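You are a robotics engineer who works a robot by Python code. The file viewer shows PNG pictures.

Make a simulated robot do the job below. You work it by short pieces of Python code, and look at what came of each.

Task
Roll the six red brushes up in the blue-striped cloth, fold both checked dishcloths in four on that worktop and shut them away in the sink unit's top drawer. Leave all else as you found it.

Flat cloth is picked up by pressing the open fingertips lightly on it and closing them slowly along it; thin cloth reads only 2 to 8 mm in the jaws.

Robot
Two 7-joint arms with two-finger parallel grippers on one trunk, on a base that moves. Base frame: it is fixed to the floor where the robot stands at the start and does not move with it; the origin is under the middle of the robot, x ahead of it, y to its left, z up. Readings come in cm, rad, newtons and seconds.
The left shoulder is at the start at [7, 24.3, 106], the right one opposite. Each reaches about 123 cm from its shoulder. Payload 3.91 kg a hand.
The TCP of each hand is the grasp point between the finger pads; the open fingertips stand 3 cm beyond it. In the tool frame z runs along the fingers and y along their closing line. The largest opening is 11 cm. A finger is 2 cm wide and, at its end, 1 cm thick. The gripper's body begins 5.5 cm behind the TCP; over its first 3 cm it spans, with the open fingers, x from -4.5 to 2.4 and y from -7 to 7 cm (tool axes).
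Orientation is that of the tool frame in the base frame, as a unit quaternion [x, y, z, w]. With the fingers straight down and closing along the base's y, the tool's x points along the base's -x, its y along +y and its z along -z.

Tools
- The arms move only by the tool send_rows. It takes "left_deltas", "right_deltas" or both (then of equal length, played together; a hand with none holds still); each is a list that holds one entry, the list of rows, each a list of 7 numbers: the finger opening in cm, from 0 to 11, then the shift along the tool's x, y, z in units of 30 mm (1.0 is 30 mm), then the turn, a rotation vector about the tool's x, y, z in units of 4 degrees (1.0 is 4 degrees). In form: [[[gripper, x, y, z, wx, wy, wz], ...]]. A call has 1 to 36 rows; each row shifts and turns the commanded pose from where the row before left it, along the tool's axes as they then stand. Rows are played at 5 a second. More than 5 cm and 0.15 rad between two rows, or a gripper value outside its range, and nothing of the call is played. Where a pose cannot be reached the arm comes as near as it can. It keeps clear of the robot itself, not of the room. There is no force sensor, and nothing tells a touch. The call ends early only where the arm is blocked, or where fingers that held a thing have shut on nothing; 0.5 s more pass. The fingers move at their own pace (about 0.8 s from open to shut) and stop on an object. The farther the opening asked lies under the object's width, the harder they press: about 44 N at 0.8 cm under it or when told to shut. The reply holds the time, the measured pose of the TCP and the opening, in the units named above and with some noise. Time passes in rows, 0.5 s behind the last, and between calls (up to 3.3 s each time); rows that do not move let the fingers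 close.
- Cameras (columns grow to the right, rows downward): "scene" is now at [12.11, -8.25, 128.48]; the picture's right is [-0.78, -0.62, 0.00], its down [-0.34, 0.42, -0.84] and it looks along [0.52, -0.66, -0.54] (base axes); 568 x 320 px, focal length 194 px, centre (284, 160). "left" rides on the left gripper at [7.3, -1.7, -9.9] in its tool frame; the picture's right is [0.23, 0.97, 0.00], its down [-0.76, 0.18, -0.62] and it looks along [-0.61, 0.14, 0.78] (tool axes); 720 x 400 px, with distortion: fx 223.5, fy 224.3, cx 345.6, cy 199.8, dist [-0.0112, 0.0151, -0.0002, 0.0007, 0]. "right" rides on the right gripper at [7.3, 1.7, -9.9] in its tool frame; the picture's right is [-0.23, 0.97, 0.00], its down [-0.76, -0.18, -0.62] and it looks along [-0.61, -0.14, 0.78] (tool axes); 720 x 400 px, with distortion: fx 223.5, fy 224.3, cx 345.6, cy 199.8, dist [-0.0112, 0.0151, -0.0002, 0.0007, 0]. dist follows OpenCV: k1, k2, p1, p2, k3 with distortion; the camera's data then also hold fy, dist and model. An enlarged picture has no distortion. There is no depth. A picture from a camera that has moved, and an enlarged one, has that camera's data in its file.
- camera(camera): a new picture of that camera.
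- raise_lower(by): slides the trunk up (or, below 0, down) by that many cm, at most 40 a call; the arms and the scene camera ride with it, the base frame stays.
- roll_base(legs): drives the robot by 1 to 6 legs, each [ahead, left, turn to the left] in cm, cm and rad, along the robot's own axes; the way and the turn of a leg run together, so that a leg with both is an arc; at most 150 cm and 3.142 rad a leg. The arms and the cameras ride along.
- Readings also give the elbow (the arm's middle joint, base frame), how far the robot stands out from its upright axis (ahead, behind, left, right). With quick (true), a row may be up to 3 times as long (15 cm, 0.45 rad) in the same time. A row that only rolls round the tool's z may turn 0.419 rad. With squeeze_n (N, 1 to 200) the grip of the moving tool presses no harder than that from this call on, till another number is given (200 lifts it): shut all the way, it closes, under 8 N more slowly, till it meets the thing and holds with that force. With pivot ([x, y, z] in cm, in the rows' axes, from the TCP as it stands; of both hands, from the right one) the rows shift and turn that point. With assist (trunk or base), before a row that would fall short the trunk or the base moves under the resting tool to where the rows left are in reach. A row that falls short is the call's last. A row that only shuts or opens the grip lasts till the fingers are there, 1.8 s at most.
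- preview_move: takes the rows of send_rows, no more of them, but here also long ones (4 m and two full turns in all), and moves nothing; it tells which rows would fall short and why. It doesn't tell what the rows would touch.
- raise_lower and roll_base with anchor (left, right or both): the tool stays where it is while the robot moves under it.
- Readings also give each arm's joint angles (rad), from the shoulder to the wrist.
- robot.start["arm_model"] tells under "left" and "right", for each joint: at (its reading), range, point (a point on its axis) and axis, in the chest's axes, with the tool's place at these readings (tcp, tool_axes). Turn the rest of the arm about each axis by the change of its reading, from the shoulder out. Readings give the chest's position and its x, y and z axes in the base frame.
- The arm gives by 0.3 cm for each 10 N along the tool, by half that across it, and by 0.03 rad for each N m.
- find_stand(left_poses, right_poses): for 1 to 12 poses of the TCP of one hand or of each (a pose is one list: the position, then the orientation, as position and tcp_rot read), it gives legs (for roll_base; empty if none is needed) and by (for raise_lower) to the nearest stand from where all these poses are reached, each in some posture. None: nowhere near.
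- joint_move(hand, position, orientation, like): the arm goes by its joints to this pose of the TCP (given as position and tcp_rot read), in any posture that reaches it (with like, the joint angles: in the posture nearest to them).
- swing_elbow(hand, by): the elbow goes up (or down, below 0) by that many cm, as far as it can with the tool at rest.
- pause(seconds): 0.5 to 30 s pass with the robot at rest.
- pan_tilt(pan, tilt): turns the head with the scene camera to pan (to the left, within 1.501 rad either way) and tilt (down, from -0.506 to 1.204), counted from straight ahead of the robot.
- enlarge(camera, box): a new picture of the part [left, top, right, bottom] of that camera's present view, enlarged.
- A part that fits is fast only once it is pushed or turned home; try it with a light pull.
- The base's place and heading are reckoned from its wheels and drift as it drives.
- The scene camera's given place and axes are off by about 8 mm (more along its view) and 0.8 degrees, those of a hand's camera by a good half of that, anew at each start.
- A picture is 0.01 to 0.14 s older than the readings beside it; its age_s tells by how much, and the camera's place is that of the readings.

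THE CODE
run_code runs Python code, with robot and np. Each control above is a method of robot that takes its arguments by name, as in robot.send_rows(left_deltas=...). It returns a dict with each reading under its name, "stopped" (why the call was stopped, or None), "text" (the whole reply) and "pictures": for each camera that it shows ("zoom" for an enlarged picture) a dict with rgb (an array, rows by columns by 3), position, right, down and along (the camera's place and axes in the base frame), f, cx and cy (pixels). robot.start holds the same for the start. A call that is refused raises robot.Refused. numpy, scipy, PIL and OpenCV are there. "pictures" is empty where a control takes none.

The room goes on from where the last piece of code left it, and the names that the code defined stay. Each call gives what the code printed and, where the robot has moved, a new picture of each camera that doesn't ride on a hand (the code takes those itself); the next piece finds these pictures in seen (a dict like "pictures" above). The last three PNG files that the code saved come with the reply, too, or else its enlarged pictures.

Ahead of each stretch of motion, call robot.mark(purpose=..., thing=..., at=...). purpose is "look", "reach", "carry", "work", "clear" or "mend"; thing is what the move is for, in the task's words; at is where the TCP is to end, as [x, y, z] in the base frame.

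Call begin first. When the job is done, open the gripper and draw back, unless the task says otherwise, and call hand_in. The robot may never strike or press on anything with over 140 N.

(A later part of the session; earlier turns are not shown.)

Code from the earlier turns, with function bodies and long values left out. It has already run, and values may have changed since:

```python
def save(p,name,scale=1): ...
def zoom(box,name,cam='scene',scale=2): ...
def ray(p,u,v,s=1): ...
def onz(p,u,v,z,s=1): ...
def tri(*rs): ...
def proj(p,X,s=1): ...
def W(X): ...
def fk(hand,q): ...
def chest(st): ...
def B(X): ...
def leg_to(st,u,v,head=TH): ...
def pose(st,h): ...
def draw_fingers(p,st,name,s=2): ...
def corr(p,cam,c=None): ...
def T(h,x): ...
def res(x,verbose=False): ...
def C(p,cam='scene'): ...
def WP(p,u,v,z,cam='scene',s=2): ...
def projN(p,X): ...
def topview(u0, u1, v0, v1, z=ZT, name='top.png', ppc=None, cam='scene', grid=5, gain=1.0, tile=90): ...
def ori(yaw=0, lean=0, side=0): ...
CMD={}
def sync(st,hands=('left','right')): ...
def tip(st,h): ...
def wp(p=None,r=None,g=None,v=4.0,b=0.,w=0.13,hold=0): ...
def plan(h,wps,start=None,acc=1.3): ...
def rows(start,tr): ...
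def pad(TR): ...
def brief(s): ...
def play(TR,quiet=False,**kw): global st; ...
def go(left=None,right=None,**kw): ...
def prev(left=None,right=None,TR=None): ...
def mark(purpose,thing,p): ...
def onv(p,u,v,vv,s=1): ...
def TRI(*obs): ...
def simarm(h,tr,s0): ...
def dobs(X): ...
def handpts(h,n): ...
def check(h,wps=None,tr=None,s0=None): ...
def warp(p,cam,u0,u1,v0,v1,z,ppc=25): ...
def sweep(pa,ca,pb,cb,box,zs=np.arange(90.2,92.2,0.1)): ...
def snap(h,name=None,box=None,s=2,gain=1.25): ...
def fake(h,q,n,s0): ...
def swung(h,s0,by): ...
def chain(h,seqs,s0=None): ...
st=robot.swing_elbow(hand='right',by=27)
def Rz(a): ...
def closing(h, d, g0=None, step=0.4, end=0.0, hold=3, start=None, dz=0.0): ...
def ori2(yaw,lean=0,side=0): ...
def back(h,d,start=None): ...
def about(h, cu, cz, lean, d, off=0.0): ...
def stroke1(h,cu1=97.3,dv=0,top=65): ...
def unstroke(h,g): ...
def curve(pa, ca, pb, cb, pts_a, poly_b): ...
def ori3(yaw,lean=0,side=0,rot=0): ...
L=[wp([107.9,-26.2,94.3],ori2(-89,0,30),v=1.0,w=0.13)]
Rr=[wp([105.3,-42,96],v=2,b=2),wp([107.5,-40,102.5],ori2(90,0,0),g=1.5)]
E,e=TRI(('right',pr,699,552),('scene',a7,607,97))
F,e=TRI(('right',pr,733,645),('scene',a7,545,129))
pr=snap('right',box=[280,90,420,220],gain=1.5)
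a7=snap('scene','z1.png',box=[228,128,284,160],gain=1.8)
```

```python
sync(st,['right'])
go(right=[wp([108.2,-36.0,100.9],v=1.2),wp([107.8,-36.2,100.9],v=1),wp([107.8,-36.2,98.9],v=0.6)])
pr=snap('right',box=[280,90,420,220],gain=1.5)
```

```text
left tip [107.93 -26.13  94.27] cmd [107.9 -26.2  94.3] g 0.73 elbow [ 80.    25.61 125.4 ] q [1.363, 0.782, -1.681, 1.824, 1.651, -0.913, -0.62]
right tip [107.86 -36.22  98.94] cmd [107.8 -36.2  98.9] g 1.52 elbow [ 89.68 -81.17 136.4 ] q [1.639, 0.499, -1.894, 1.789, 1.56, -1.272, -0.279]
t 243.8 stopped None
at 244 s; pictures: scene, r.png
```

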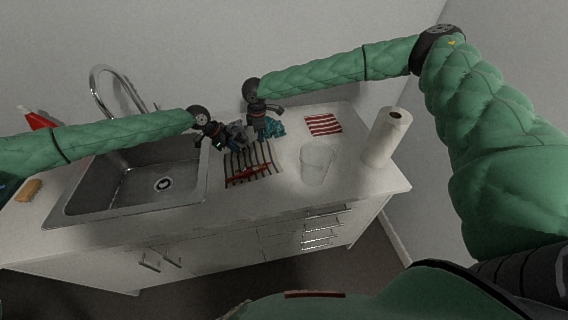

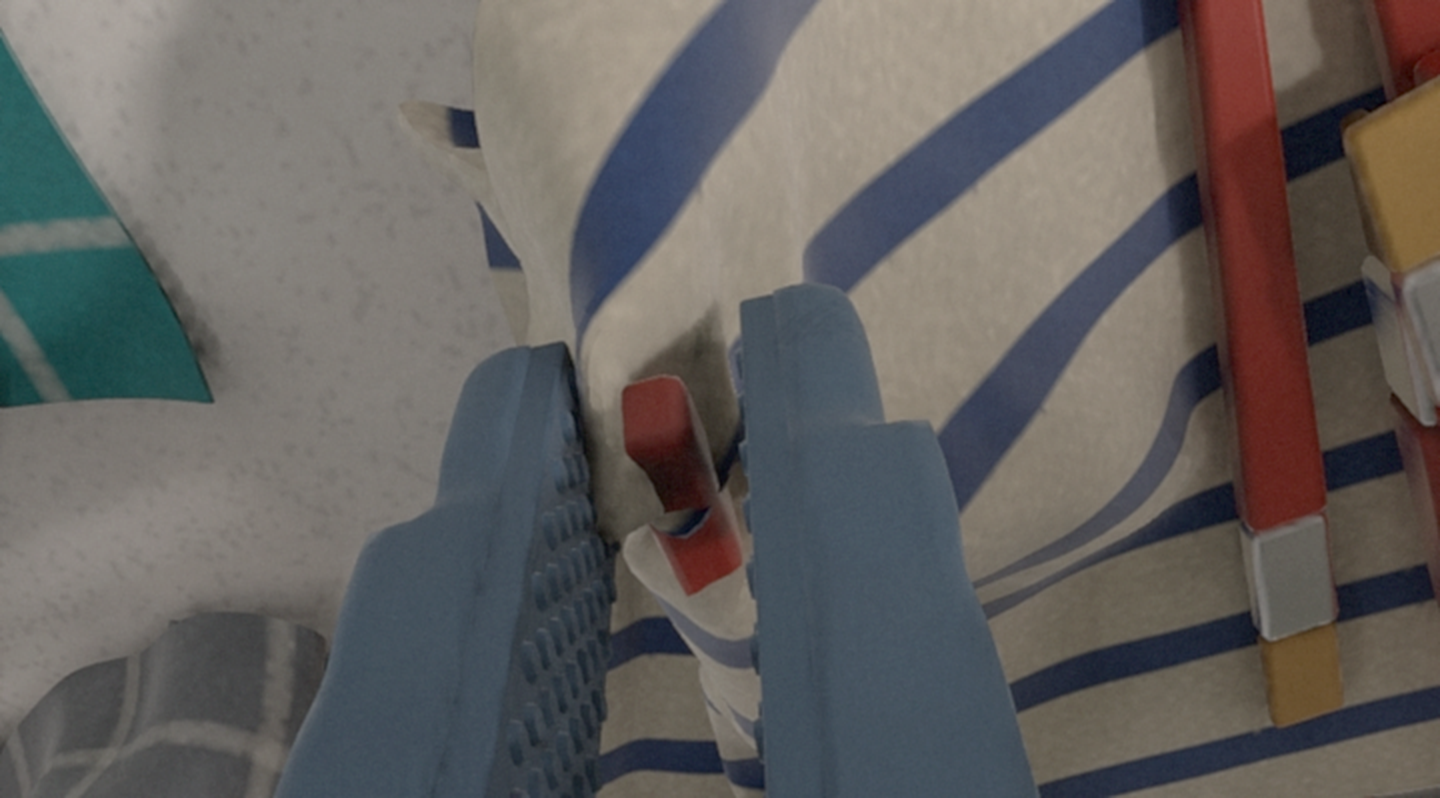

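```python
sync(st,['right'])
Rr=[wp([108,-38.3,102.3],v=1.5,b=1),wp([108.1,-39.5,101.5],ori2(90,0,-50),g=1.25)]
check('right',Rr); r=prev(right=Rr)
Rr2=Rr+[wp([108.1,-35.5,99.2]),wp([108.1,-48,105.5])]
check('right',Rr2); check('right',Rr2,s0=swung('right',st,8))
```

```text
right 11 rows; end elbow [ 78.47 -95.97 124.2 ] q [ 1.3   0.85 -1.56  1.84  1.99 -0.75 -0.88] maxerr 0.0001 {'hand-jug': 6.5, 'arm-roll': -0.2}
11 rows; every row is in reach
right 21 rows; end elbow [  73.52 -100.71  126.25] q [ 1.31  0.98 -1.5   1.86  2.09 -0.85 -0.99] maxerr 0.0001 {'hand-jug': 5.9, 'arm-jug': 6.6, 'arm-jugh': 7.0, 'arm-roll': -1.4}
right 21 rows; end elbow [  74.45 -100.59  130.6 ] q [ 1.47  0.98 -1.71  1.86  2.2  -0.77 -1.06] maxerr 0.0001 {'hand-jug': 5.9, 'arm-jug': 7.5, 'arm-roll': 1.4}
at 247 s; pictures: scene
```

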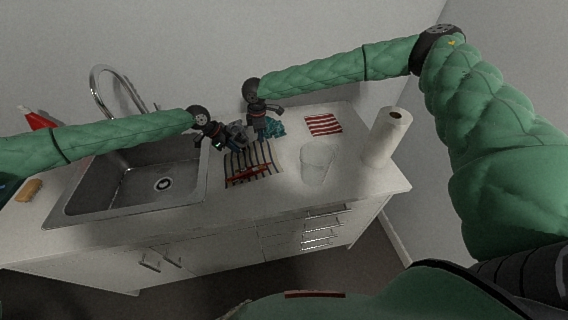

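```python
go(right=[wp([107.95,-36.7,99.2],v=0.6),wp(g=0)],squeeze_n=8)
sync(st,['left'])
L=[wp(g=1.6,hold=2),wp(back('left',3),v=1.5,b=1.5),wp([107.5,-20,98],ori2(-90,0,0),g=3.5)]
go(left=L)
pl=snap('left',box=[250,60,450,230],gain=1.8)
pr=snap('right',box=[280,90,420,220],gain=1.5)
a7=snap('scene','z1.png',box=[212,128,292,185],gain=1.8)
```

```text
left tip [107.94 -26.1   94.28] cmd [107.9 -26.2  94.3] g 0.73 elbow [ 80.    25.61 125.3 ] q [1.361, 0.782, -1.681, 1.824, 1.655, -0.913, -0.623]
right tip [107.91 -36.69  99.17] cmd [107.95 -36.7   99.2 ] g 0.99 elbow [ 89.52 -81.56 136.5 ] q [1.641, 0.508, -1.892, 1.792, 1.562, -1.276, -0.286]
t 251.5 stopped None
left tip [107.47 -20.05  98.03] cmd [107.5 -20.   98. ] g 3.52 elbow [ 83.46  22.5  133.6 ] q [1.569, 0.707, -1.833, 1.859, 1.489, -1.319, -0.407]
right tip [107.88 -36.75  99.23] cmd [107.95 -36.7   99.2 ] g 0.99 elbow [ 89.57 -81.43 136.9 ] q [1.642, 0.506, -1.901, 1.792, 1.564, -1.267, -0.284]
t 254.5 stopped None
at 255 s; pictures: scene, l.png, r.png, z1.png
```

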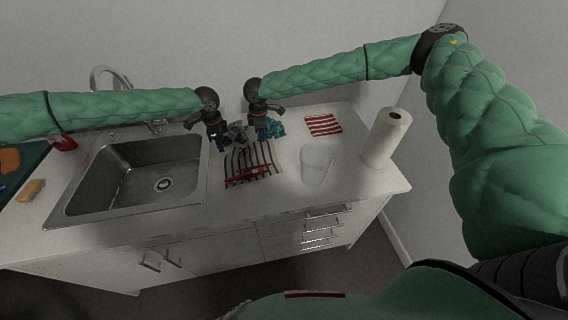

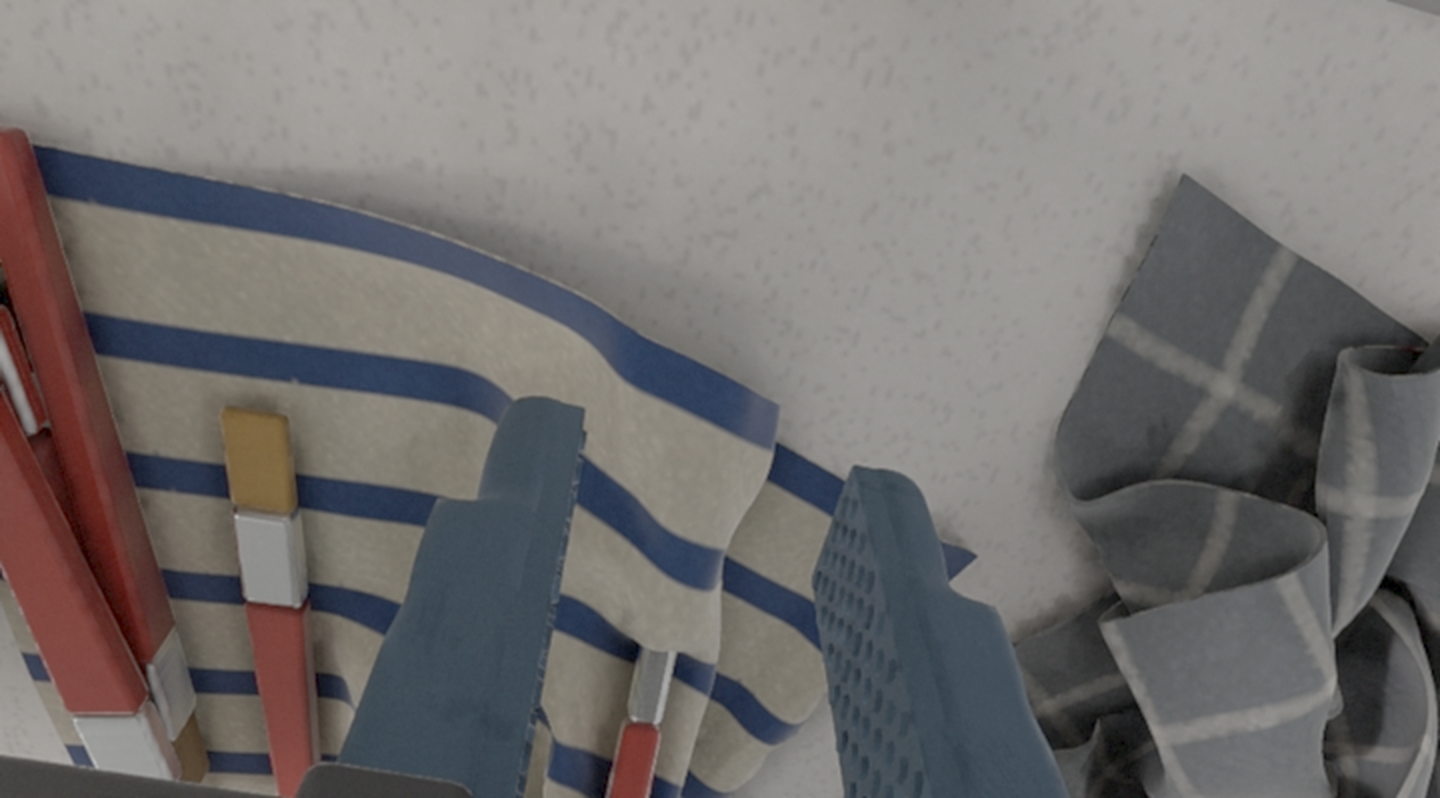

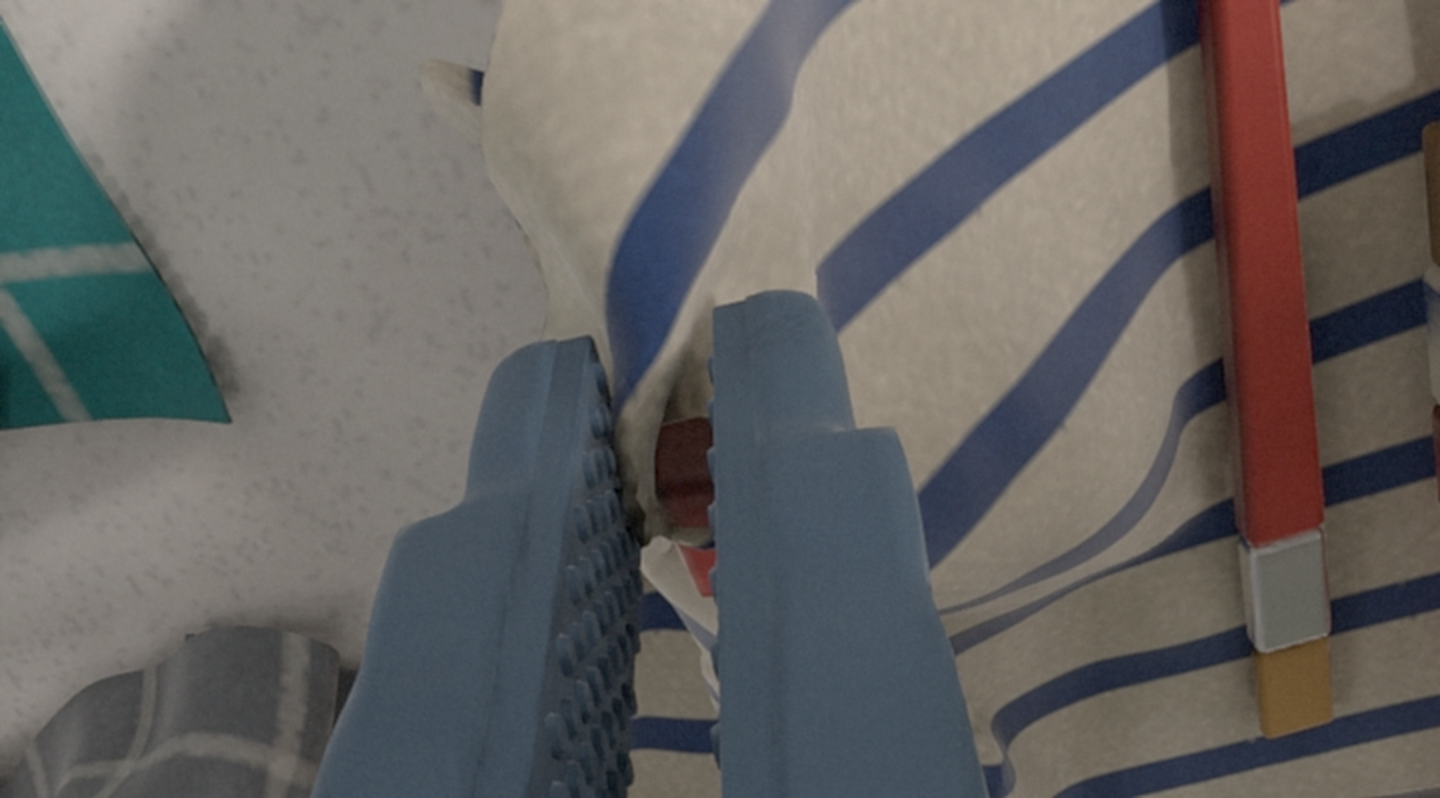

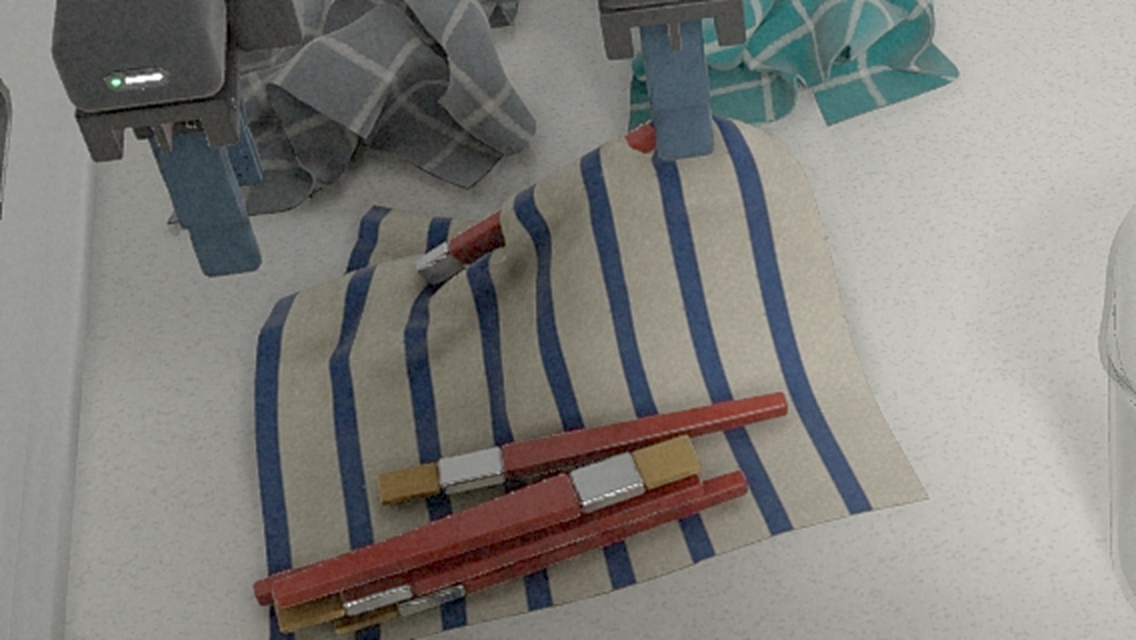

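```python
Cn,e=TRI(('left',pl,778,408),('scene',a7,281,298)); print(Cn,e)
print('ferrule',TRI(('left',pl,657,652),('scene',a7,418,262)),TRI(('left',pl,644,722),('scene',a7,446,243)),'far corner',TRI(('left',pl,976,556),('scene',a7,375,206)))
sync(st,['left'])
g=np.array([Cn[0]-0.3,Cn[1]-0.6,max(91.6,Cn[2]-1.2)]); print(g)
go(left=[wp(g+[0,0,2.5],g=3.0,v=2,b=1),wp(g,v=1.2)],quiet=True)
play({'left':closing('left',[0,0,0],step=0.7,hold=4)},quiet=True); print(st['left_grip_width'])
go(left=[wp(g+[0,3.0,0.3],v=0.6)])
pl=snap('left',box=[250,80,450,230],gain=1.8)
a7=snap('scene','z1.png',box=[212,128,292,185],gain=1.8)
```

```text
[108.73 -20.63  92.61] [0.32, 0.32]
ferrule (array([107.83, -25.96,  94.1 ]), [0.05, 0.05]) (array([107.85, -27.17,  94.9 ]), [0.05, 0.05]) far corner (array([114.45, -23.88,  91.14]), [0.02, 0.02])
[108.43 -21.23  91.6 ]
0.2
left tip [108.44 -18.2   91.88] cmd [108.43 -18.23  91.9 ] g 0.2 elbow [ 83.12  22.79 130.3 ] q [1.501, 0.712, -1.854, 1.805, 1.435, -1.262, -0.449]
right tip [107.92 -36.63  99.22] cmd [107.95 -36.7   99.2 ] g 0.2 elbow [ 89.52 -81.56 136.7 ] q [1.644, 0.506, -1.897, 1.792, 1.567, -1.269, -0.286]
t 261.3 stopped None
at 262 s; pictures: scene, l.png, z1.png
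```

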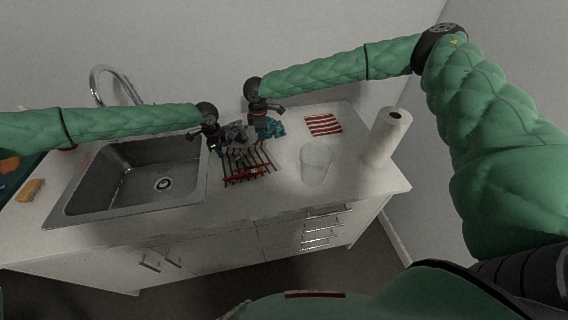

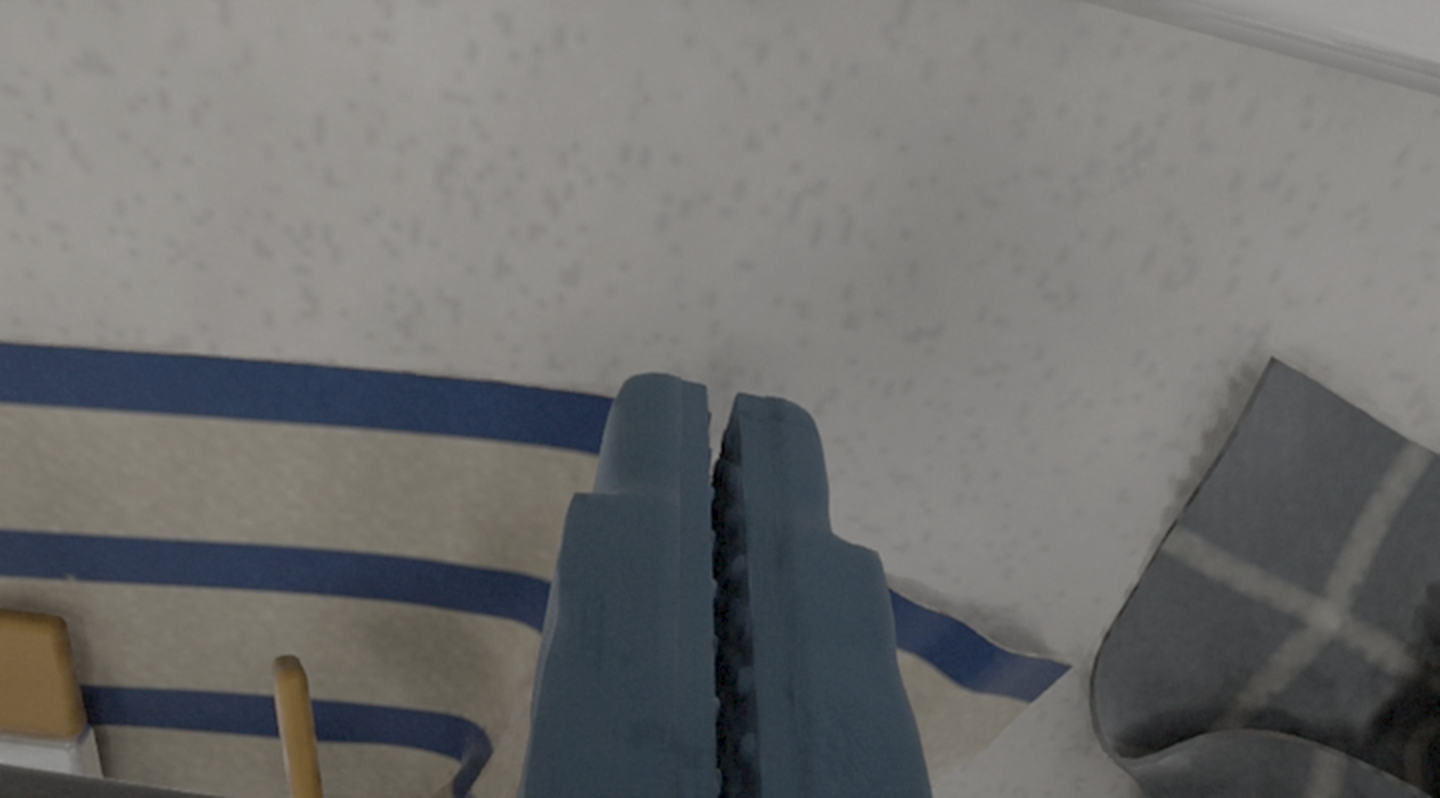

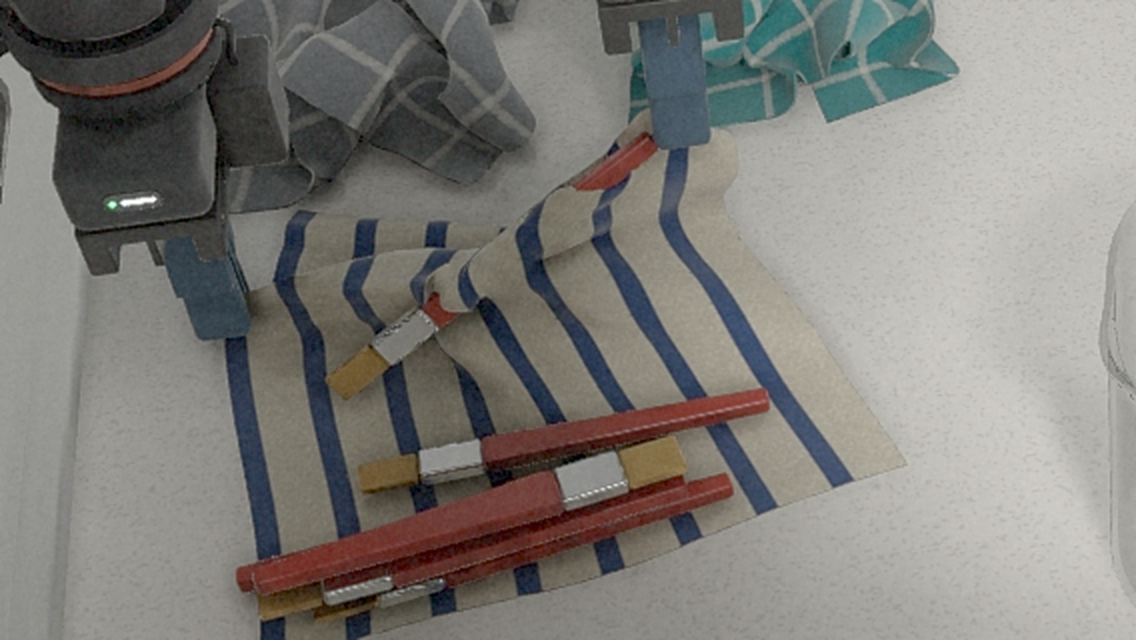

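```python
T_,e=TRI(('left',pl,287,660),('scene',a7,329,379)); print(T_,e)
sync(st,['left'])
L=[wp(g=1.7,hold=2),wp([108,-18.5,96],v=2,b=2),wp([104.3,-24,97.5],ori2(-72,0,10),g=2.0)]
go(left=L)
pl=snap('left',box=[250,80,450,230],gain=1.8)
a7=snap('scene','z1.png',box=[212,128,292,185],gain=1.8)
```

```text
[103.67 -22.25  92.54] [0.06, 0.06]
left tip [104.28 -24.06  97.46] cmd [104.3 -24.   97.5] g 2.0 elbow [ 82.39  23.79 131.1 ] q [1.517, 0.738, -1.78, 1.936, 1.494, -1.196, -0.059]
right tip [107.91 -36.62  99.19] cmd [107.95 -36.7   99.2 ] g 0.22 elbow [ 89.61 -81.52 136.6 ] q [1.646, 0.506, -1.895, 1.792, 1.569, -1.271, -0.286]
t 264.3 stopped None
at 264 s; pictures: scene, l.png, z1.png
```

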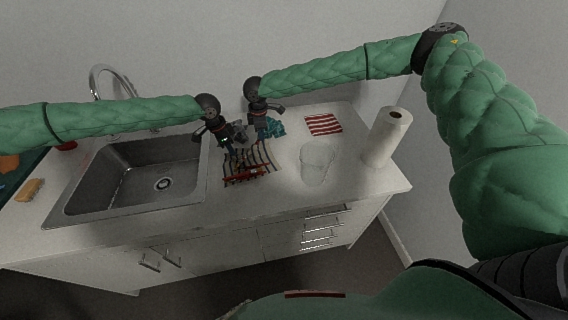

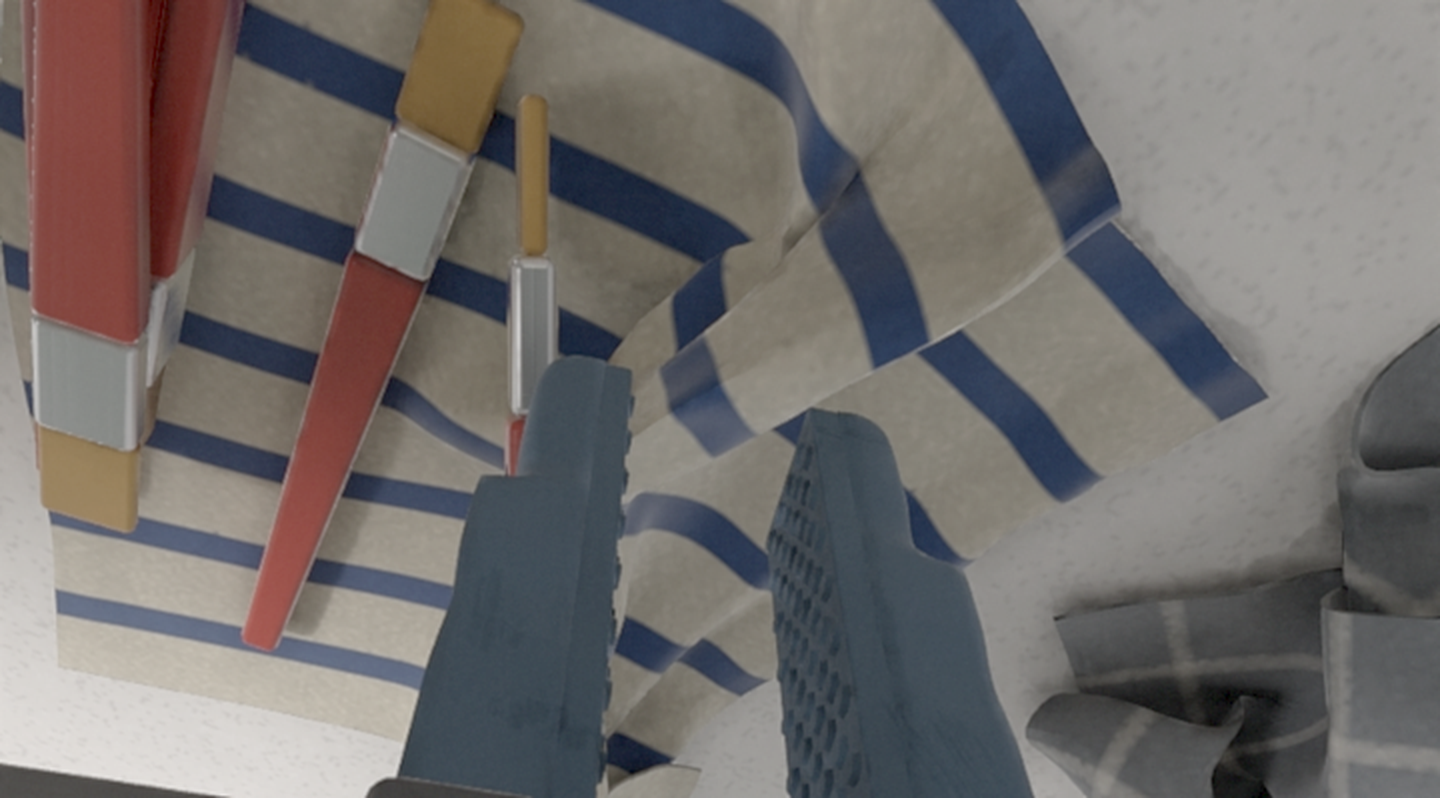

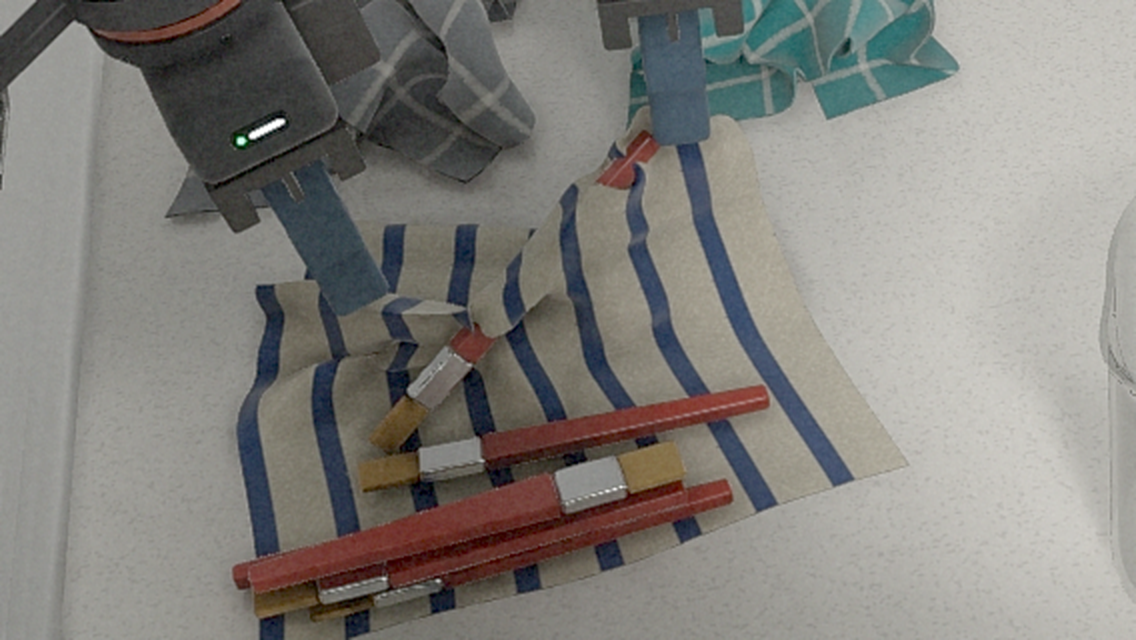

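```python
T_,e0=TRI(('left',pl,534,100),('scene',a7,371,440))
A_,e=TRI(('left',pl,533,262),('scene',a7,409,391)); B_,e2=TRI(('left',pl,522,413),('scene',a7,448,347)); print(T_,e0,A_,e,B_,e2)
d=(B_-T_)/np.linalg.norm(B_-T_); yl=np.degrees(np.arctan2(d[1],d[0])); pit=np.degrees(np.arcsin(d[2])); print(d,yl,pit, 'end',T_+d*15.2)
```

```text
[100.71 -23.82  92.11] [0.08, 0.08] [101.7  -25.43  93.35] [0.03, 0.03] [102.53 -27.08  94.53] [0.02, 0.02]
[ 0.41 -0.73  0.54] -60.881153395947784 32.92641804971416 end [106.92 -34.97 100.37]
at 264 s; pictures: none, as the robot has not moved
```

```python
sync(st,['left'])
rg=ori3(-90,0,33,29); g=(A_+B_)/2+rg.apply([0,0,0.8]); print(g)
L=[wp(g-rg.apply([0,0,2.5]),rg,g=1.6,v=1.5,b=1),wp(g,v=0.8)]
go(left=L,quiet=True)
pl=snap('left','l0.png',box=[280,90,420,210],gain=1.8)
go(left=[wp(g=0)],squeeze_n=25)
go(left=[wp([105,-24.3,94.0],ori3(-90,0,0,10),v=0.8,w=0.085)],right=[wp([107.9,-37.6,93.8],v=0.7)],quiet=True)
go(left=[wp([104.3,-20.3,94.4],v=0.7)])
pl=snap('left',box=[250,40,450,220],gain=1.8)
a7=snap('scene','z1.png',box=[205,135,295,195],gain=1.8)
```

```text
[102.33 -26.64  93.27]
left tip [102.39 -26.55  93.32] cmd [102.33 -26.64  93.27] g 0.73 elbow [ 76.63  28.76 124.3 ] q [1.319, 0.862, -1.721, 2.068, 1.107, -0.784, 0.257]
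right tip [107.91 -36.65  99.22] cmd [107.95 -36.7   99.2 ] g 0.22 elbow [ 89.57 -81.43 136.6 ] q [1.644, 0.506, -1.897, 1.791, 1.569, -1.271, -0.29]
t 267.7 stopped None
left tip [104.33 -20.35  94.46] cmd [104.3 -20.3  94.4] g 0.73 elbow [ 82.97  23.16 131.8 ] q [1.539, 0.721, -1.864, 1.918, 1.426, -1.276, -0.176]
right tip [107.88 -37.55  93.75] cmd [107.9 -37.6  93.8] g 0.22 elbow [ 89.61 -81.52 133.7 ] q [1.587, 0.506, -1.929, 1.768, 1.511, -1.22, -0.293]
t 271.7 stopped None
at 272 s; pictures: scene, l0.png, l.png, z1.png
```

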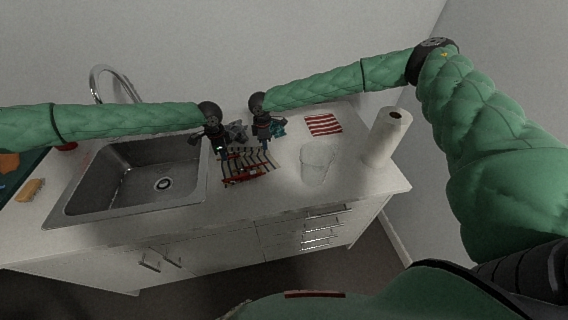

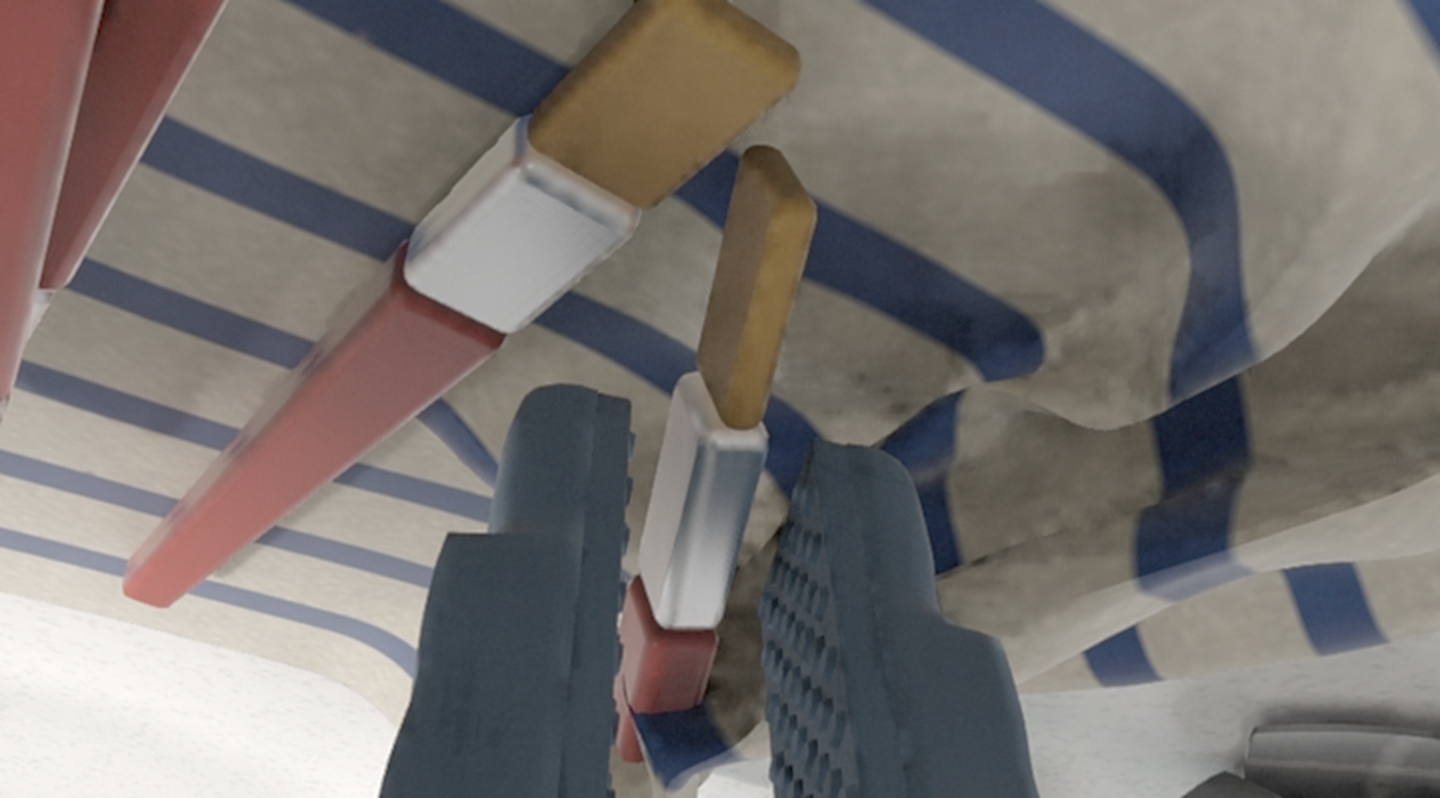

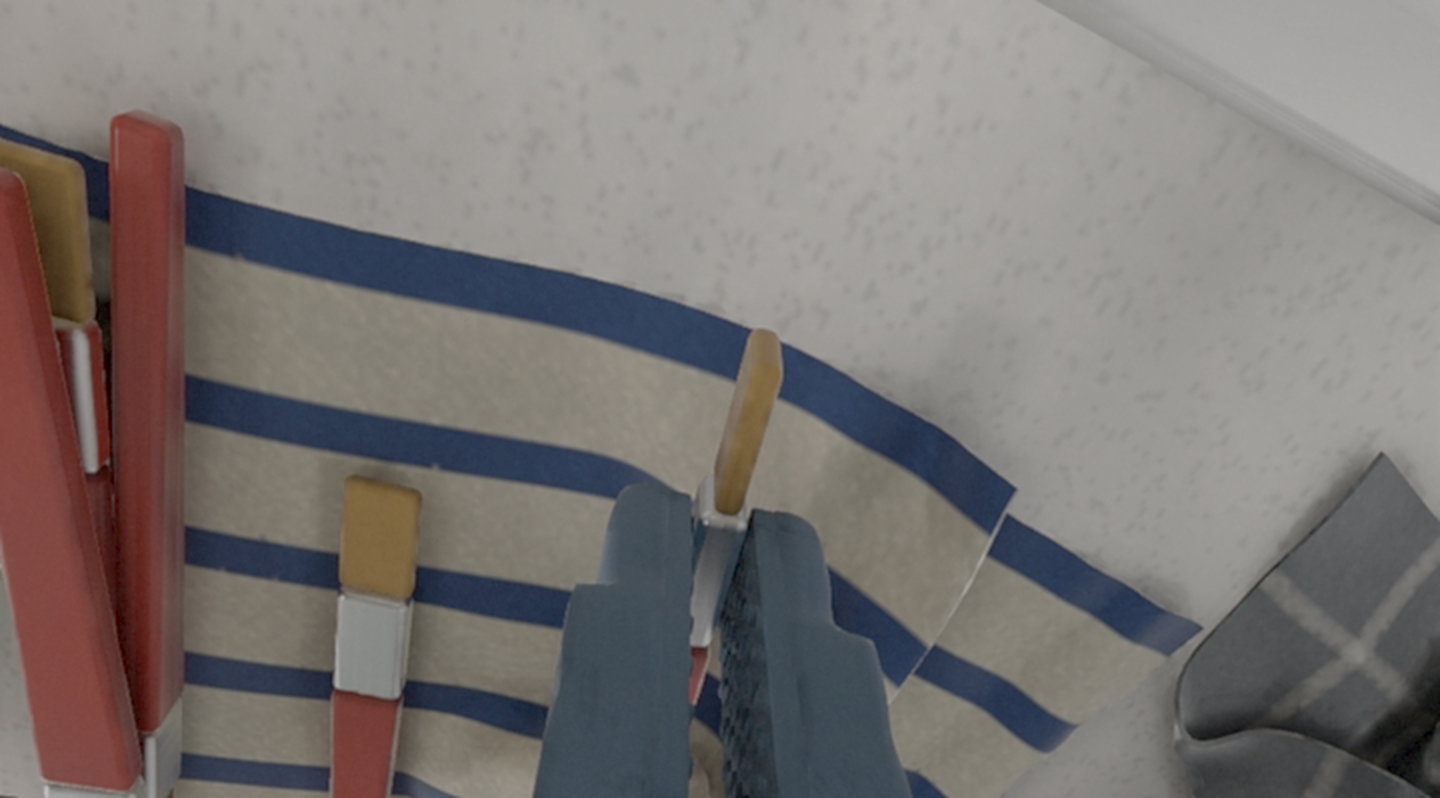

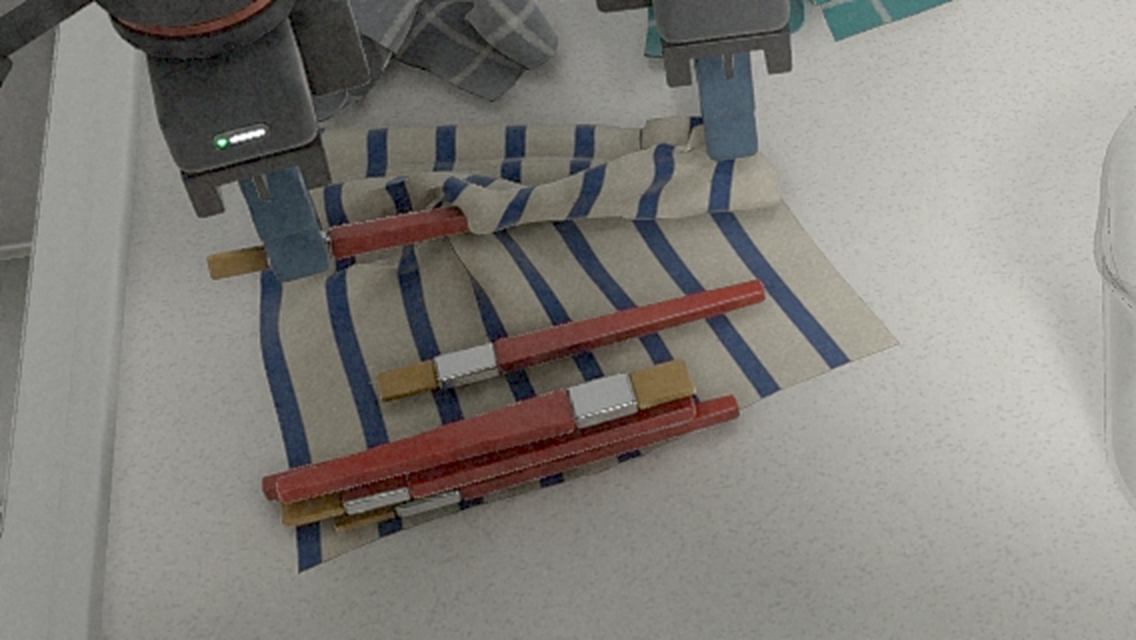

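```python
print(brief(st))
print({h:(np.round(CMD[h]['p'],2),CMD[h]['g']) for h in CMD})
ps=snap('scene','s.png')
pl=snap('left','l.png')
pr=snap('right','r.png')
import inspect
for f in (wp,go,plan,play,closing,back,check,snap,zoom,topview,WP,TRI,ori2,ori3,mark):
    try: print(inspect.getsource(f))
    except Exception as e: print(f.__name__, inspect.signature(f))
```

```text
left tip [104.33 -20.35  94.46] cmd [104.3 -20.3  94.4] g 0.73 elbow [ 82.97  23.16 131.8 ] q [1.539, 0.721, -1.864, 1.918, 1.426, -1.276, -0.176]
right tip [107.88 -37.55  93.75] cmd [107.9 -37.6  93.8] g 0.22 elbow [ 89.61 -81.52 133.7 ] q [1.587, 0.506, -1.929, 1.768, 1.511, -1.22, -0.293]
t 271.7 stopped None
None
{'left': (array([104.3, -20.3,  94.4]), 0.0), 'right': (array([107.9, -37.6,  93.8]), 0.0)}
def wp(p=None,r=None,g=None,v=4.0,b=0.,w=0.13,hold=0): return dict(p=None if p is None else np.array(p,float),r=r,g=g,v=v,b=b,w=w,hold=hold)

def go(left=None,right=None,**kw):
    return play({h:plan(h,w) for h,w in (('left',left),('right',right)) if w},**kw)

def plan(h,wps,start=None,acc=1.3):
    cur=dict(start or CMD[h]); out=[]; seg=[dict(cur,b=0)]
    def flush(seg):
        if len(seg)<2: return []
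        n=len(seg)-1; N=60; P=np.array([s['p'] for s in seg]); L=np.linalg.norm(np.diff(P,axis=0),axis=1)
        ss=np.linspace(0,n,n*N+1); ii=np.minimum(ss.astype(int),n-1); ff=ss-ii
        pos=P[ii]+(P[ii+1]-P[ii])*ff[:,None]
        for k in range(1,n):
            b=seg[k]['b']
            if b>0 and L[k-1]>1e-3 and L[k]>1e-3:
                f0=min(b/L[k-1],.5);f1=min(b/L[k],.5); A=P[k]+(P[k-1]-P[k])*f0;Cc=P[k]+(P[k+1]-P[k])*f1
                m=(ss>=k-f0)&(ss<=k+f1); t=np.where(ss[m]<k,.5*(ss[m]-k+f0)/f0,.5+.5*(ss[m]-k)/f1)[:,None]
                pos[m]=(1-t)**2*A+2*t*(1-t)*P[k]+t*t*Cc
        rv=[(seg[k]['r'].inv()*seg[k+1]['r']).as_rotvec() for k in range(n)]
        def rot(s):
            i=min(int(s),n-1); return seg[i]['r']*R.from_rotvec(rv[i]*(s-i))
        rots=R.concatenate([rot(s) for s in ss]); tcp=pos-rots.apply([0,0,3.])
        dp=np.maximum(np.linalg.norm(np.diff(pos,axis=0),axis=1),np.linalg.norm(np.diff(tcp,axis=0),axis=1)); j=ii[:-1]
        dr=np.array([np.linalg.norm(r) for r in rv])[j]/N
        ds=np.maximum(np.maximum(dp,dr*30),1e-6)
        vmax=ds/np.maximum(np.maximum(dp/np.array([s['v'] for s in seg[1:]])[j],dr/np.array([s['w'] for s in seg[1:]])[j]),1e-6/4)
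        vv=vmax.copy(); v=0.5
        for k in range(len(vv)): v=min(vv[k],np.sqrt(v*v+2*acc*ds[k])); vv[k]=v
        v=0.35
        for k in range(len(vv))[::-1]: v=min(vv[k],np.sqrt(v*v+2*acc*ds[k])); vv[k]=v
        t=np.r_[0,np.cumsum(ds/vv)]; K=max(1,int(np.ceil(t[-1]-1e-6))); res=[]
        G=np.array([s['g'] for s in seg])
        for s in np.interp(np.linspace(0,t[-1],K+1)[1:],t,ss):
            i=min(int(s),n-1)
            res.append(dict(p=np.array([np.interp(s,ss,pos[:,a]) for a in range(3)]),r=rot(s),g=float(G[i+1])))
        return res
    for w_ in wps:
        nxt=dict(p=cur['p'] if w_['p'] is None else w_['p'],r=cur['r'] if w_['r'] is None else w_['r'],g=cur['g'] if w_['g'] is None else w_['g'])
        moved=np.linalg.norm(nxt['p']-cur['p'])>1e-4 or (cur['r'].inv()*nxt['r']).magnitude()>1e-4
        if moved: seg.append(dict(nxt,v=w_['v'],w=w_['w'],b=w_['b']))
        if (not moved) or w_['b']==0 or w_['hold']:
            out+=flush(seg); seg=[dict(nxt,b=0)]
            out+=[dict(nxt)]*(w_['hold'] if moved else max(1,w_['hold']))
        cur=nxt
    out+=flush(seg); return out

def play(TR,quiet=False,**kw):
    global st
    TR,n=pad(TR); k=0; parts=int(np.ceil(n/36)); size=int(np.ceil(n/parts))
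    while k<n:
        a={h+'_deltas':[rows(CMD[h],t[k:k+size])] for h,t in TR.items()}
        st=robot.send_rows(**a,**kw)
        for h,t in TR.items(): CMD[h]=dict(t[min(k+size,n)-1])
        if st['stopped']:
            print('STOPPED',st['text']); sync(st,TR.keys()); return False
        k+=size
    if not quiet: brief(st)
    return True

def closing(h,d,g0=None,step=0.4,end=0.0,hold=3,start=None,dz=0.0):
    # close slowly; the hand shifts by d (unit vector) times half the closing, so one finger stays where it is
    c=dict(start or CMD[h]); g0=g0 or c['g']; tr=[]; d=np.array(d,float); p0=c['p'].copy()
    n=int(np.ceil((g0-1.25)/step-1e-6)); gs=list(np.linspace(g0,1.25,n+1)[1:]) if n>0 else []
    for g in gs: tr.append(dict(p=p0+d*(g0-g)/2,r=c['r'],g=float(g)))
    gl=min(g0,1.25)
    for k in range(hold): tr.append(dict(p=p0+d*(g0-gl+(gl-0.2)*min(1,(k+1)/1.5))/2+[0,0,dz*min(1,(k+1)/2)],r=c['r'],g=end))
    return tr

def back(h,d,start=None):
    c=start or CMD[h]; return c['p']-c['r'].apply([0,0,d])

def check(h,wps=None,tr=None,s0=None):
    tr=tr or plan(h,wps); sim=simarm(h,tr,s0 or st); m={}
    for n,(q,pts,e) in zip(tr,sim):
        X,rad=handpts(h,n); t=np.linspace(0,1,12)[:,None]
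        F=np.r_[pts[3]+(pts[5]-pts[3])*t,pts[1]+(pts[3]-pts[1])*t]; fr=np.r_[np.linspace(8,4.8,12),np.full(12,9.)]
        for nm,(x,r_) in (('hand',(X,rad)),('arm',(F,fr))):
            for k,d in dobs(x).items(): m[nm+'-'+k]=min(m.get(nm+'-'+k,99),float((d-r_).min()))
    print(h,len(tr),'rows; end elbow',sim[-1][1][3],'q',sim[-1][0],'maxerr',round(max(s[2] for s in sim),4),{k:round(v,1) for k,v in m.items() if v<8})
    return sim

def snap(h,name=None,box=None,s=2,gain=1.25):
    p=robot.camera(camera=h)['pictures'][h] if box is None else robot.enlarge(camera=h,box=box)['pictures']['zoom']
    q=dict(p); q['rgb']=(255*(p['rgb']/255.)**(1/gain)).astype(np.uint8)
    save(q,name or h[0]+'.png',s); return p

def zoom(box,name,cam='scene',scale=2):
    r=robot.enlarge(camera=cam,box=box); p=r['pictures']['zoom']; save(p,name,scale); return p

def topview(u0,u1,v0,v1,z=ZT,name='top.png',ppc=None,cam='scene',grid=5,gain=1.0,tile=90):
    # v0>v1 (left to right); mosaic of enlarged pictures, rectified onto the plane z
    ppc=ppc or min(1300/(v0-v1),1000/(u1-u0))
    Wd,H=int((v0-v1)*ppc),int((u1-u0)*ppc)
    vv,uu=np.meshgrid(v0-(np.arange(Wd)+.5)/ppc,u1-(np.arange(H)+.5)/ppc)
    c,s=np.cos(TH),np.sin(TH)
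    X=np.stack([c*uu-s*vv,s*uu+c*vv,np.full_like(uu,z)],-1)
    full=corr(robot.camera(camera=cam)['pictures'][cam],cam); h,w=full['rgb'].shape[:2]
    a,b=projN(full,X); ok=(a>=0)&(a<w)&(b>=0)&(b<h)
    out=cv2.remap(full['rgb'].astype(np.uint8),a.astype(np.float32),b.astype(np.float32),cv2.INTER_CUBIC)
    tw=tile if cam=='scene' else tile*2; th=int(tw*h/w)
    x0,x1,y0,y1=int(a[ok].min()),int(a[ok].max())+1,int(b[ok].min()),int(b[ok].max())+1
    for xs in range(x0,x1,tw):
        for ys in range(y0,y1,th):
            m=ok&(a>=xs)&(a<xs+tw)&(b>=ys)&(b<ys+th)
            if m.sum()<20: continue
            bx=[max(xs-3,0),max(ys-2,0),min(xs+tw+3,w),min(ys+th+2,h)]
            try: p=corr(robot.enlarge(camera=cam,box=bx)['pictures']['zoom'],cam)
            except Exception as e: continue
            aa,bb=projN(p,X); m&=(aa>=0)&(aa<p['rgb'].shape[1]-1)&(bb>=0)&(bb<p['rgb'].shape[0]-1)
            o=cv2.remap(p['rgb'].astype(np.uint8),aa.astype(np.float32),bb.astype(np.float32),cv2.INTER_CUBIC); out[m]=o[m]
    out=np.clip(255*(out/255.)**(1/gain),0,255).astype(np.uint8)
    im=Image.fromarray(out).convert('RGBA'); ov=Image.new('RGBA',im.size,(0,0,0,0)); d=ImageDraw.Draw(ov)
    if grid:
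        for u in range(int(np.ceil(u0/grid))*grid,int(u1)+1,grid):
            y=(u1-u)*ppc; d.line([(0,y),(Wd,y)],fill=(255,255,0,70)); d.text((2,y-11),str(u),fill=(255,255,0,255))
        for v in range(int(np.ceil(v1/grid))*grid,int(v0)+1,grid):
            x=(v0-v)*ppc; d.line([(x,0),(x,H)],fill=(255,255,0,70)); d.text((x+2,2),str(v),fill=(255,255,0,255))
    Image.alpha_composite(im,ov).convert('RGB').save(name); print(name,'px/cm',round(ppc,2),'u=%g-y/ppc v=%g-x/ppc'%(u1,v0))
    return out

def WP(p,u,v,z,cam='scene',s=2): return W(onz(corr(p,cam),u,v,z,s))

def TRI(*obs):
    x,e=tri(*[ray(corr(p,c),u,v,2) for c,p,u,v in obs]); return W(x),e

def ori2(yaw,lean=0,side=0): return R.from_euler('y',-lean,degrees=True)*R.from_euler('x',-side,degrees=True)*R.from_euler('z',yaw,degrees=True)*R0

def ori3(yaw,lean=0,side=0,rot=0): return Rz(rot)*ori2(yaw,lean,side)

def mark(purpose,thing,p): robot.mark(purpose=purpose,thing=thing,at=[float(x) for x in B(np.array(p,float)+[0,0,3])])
at 272 s; pictures: s.png, l.png, r.png
```

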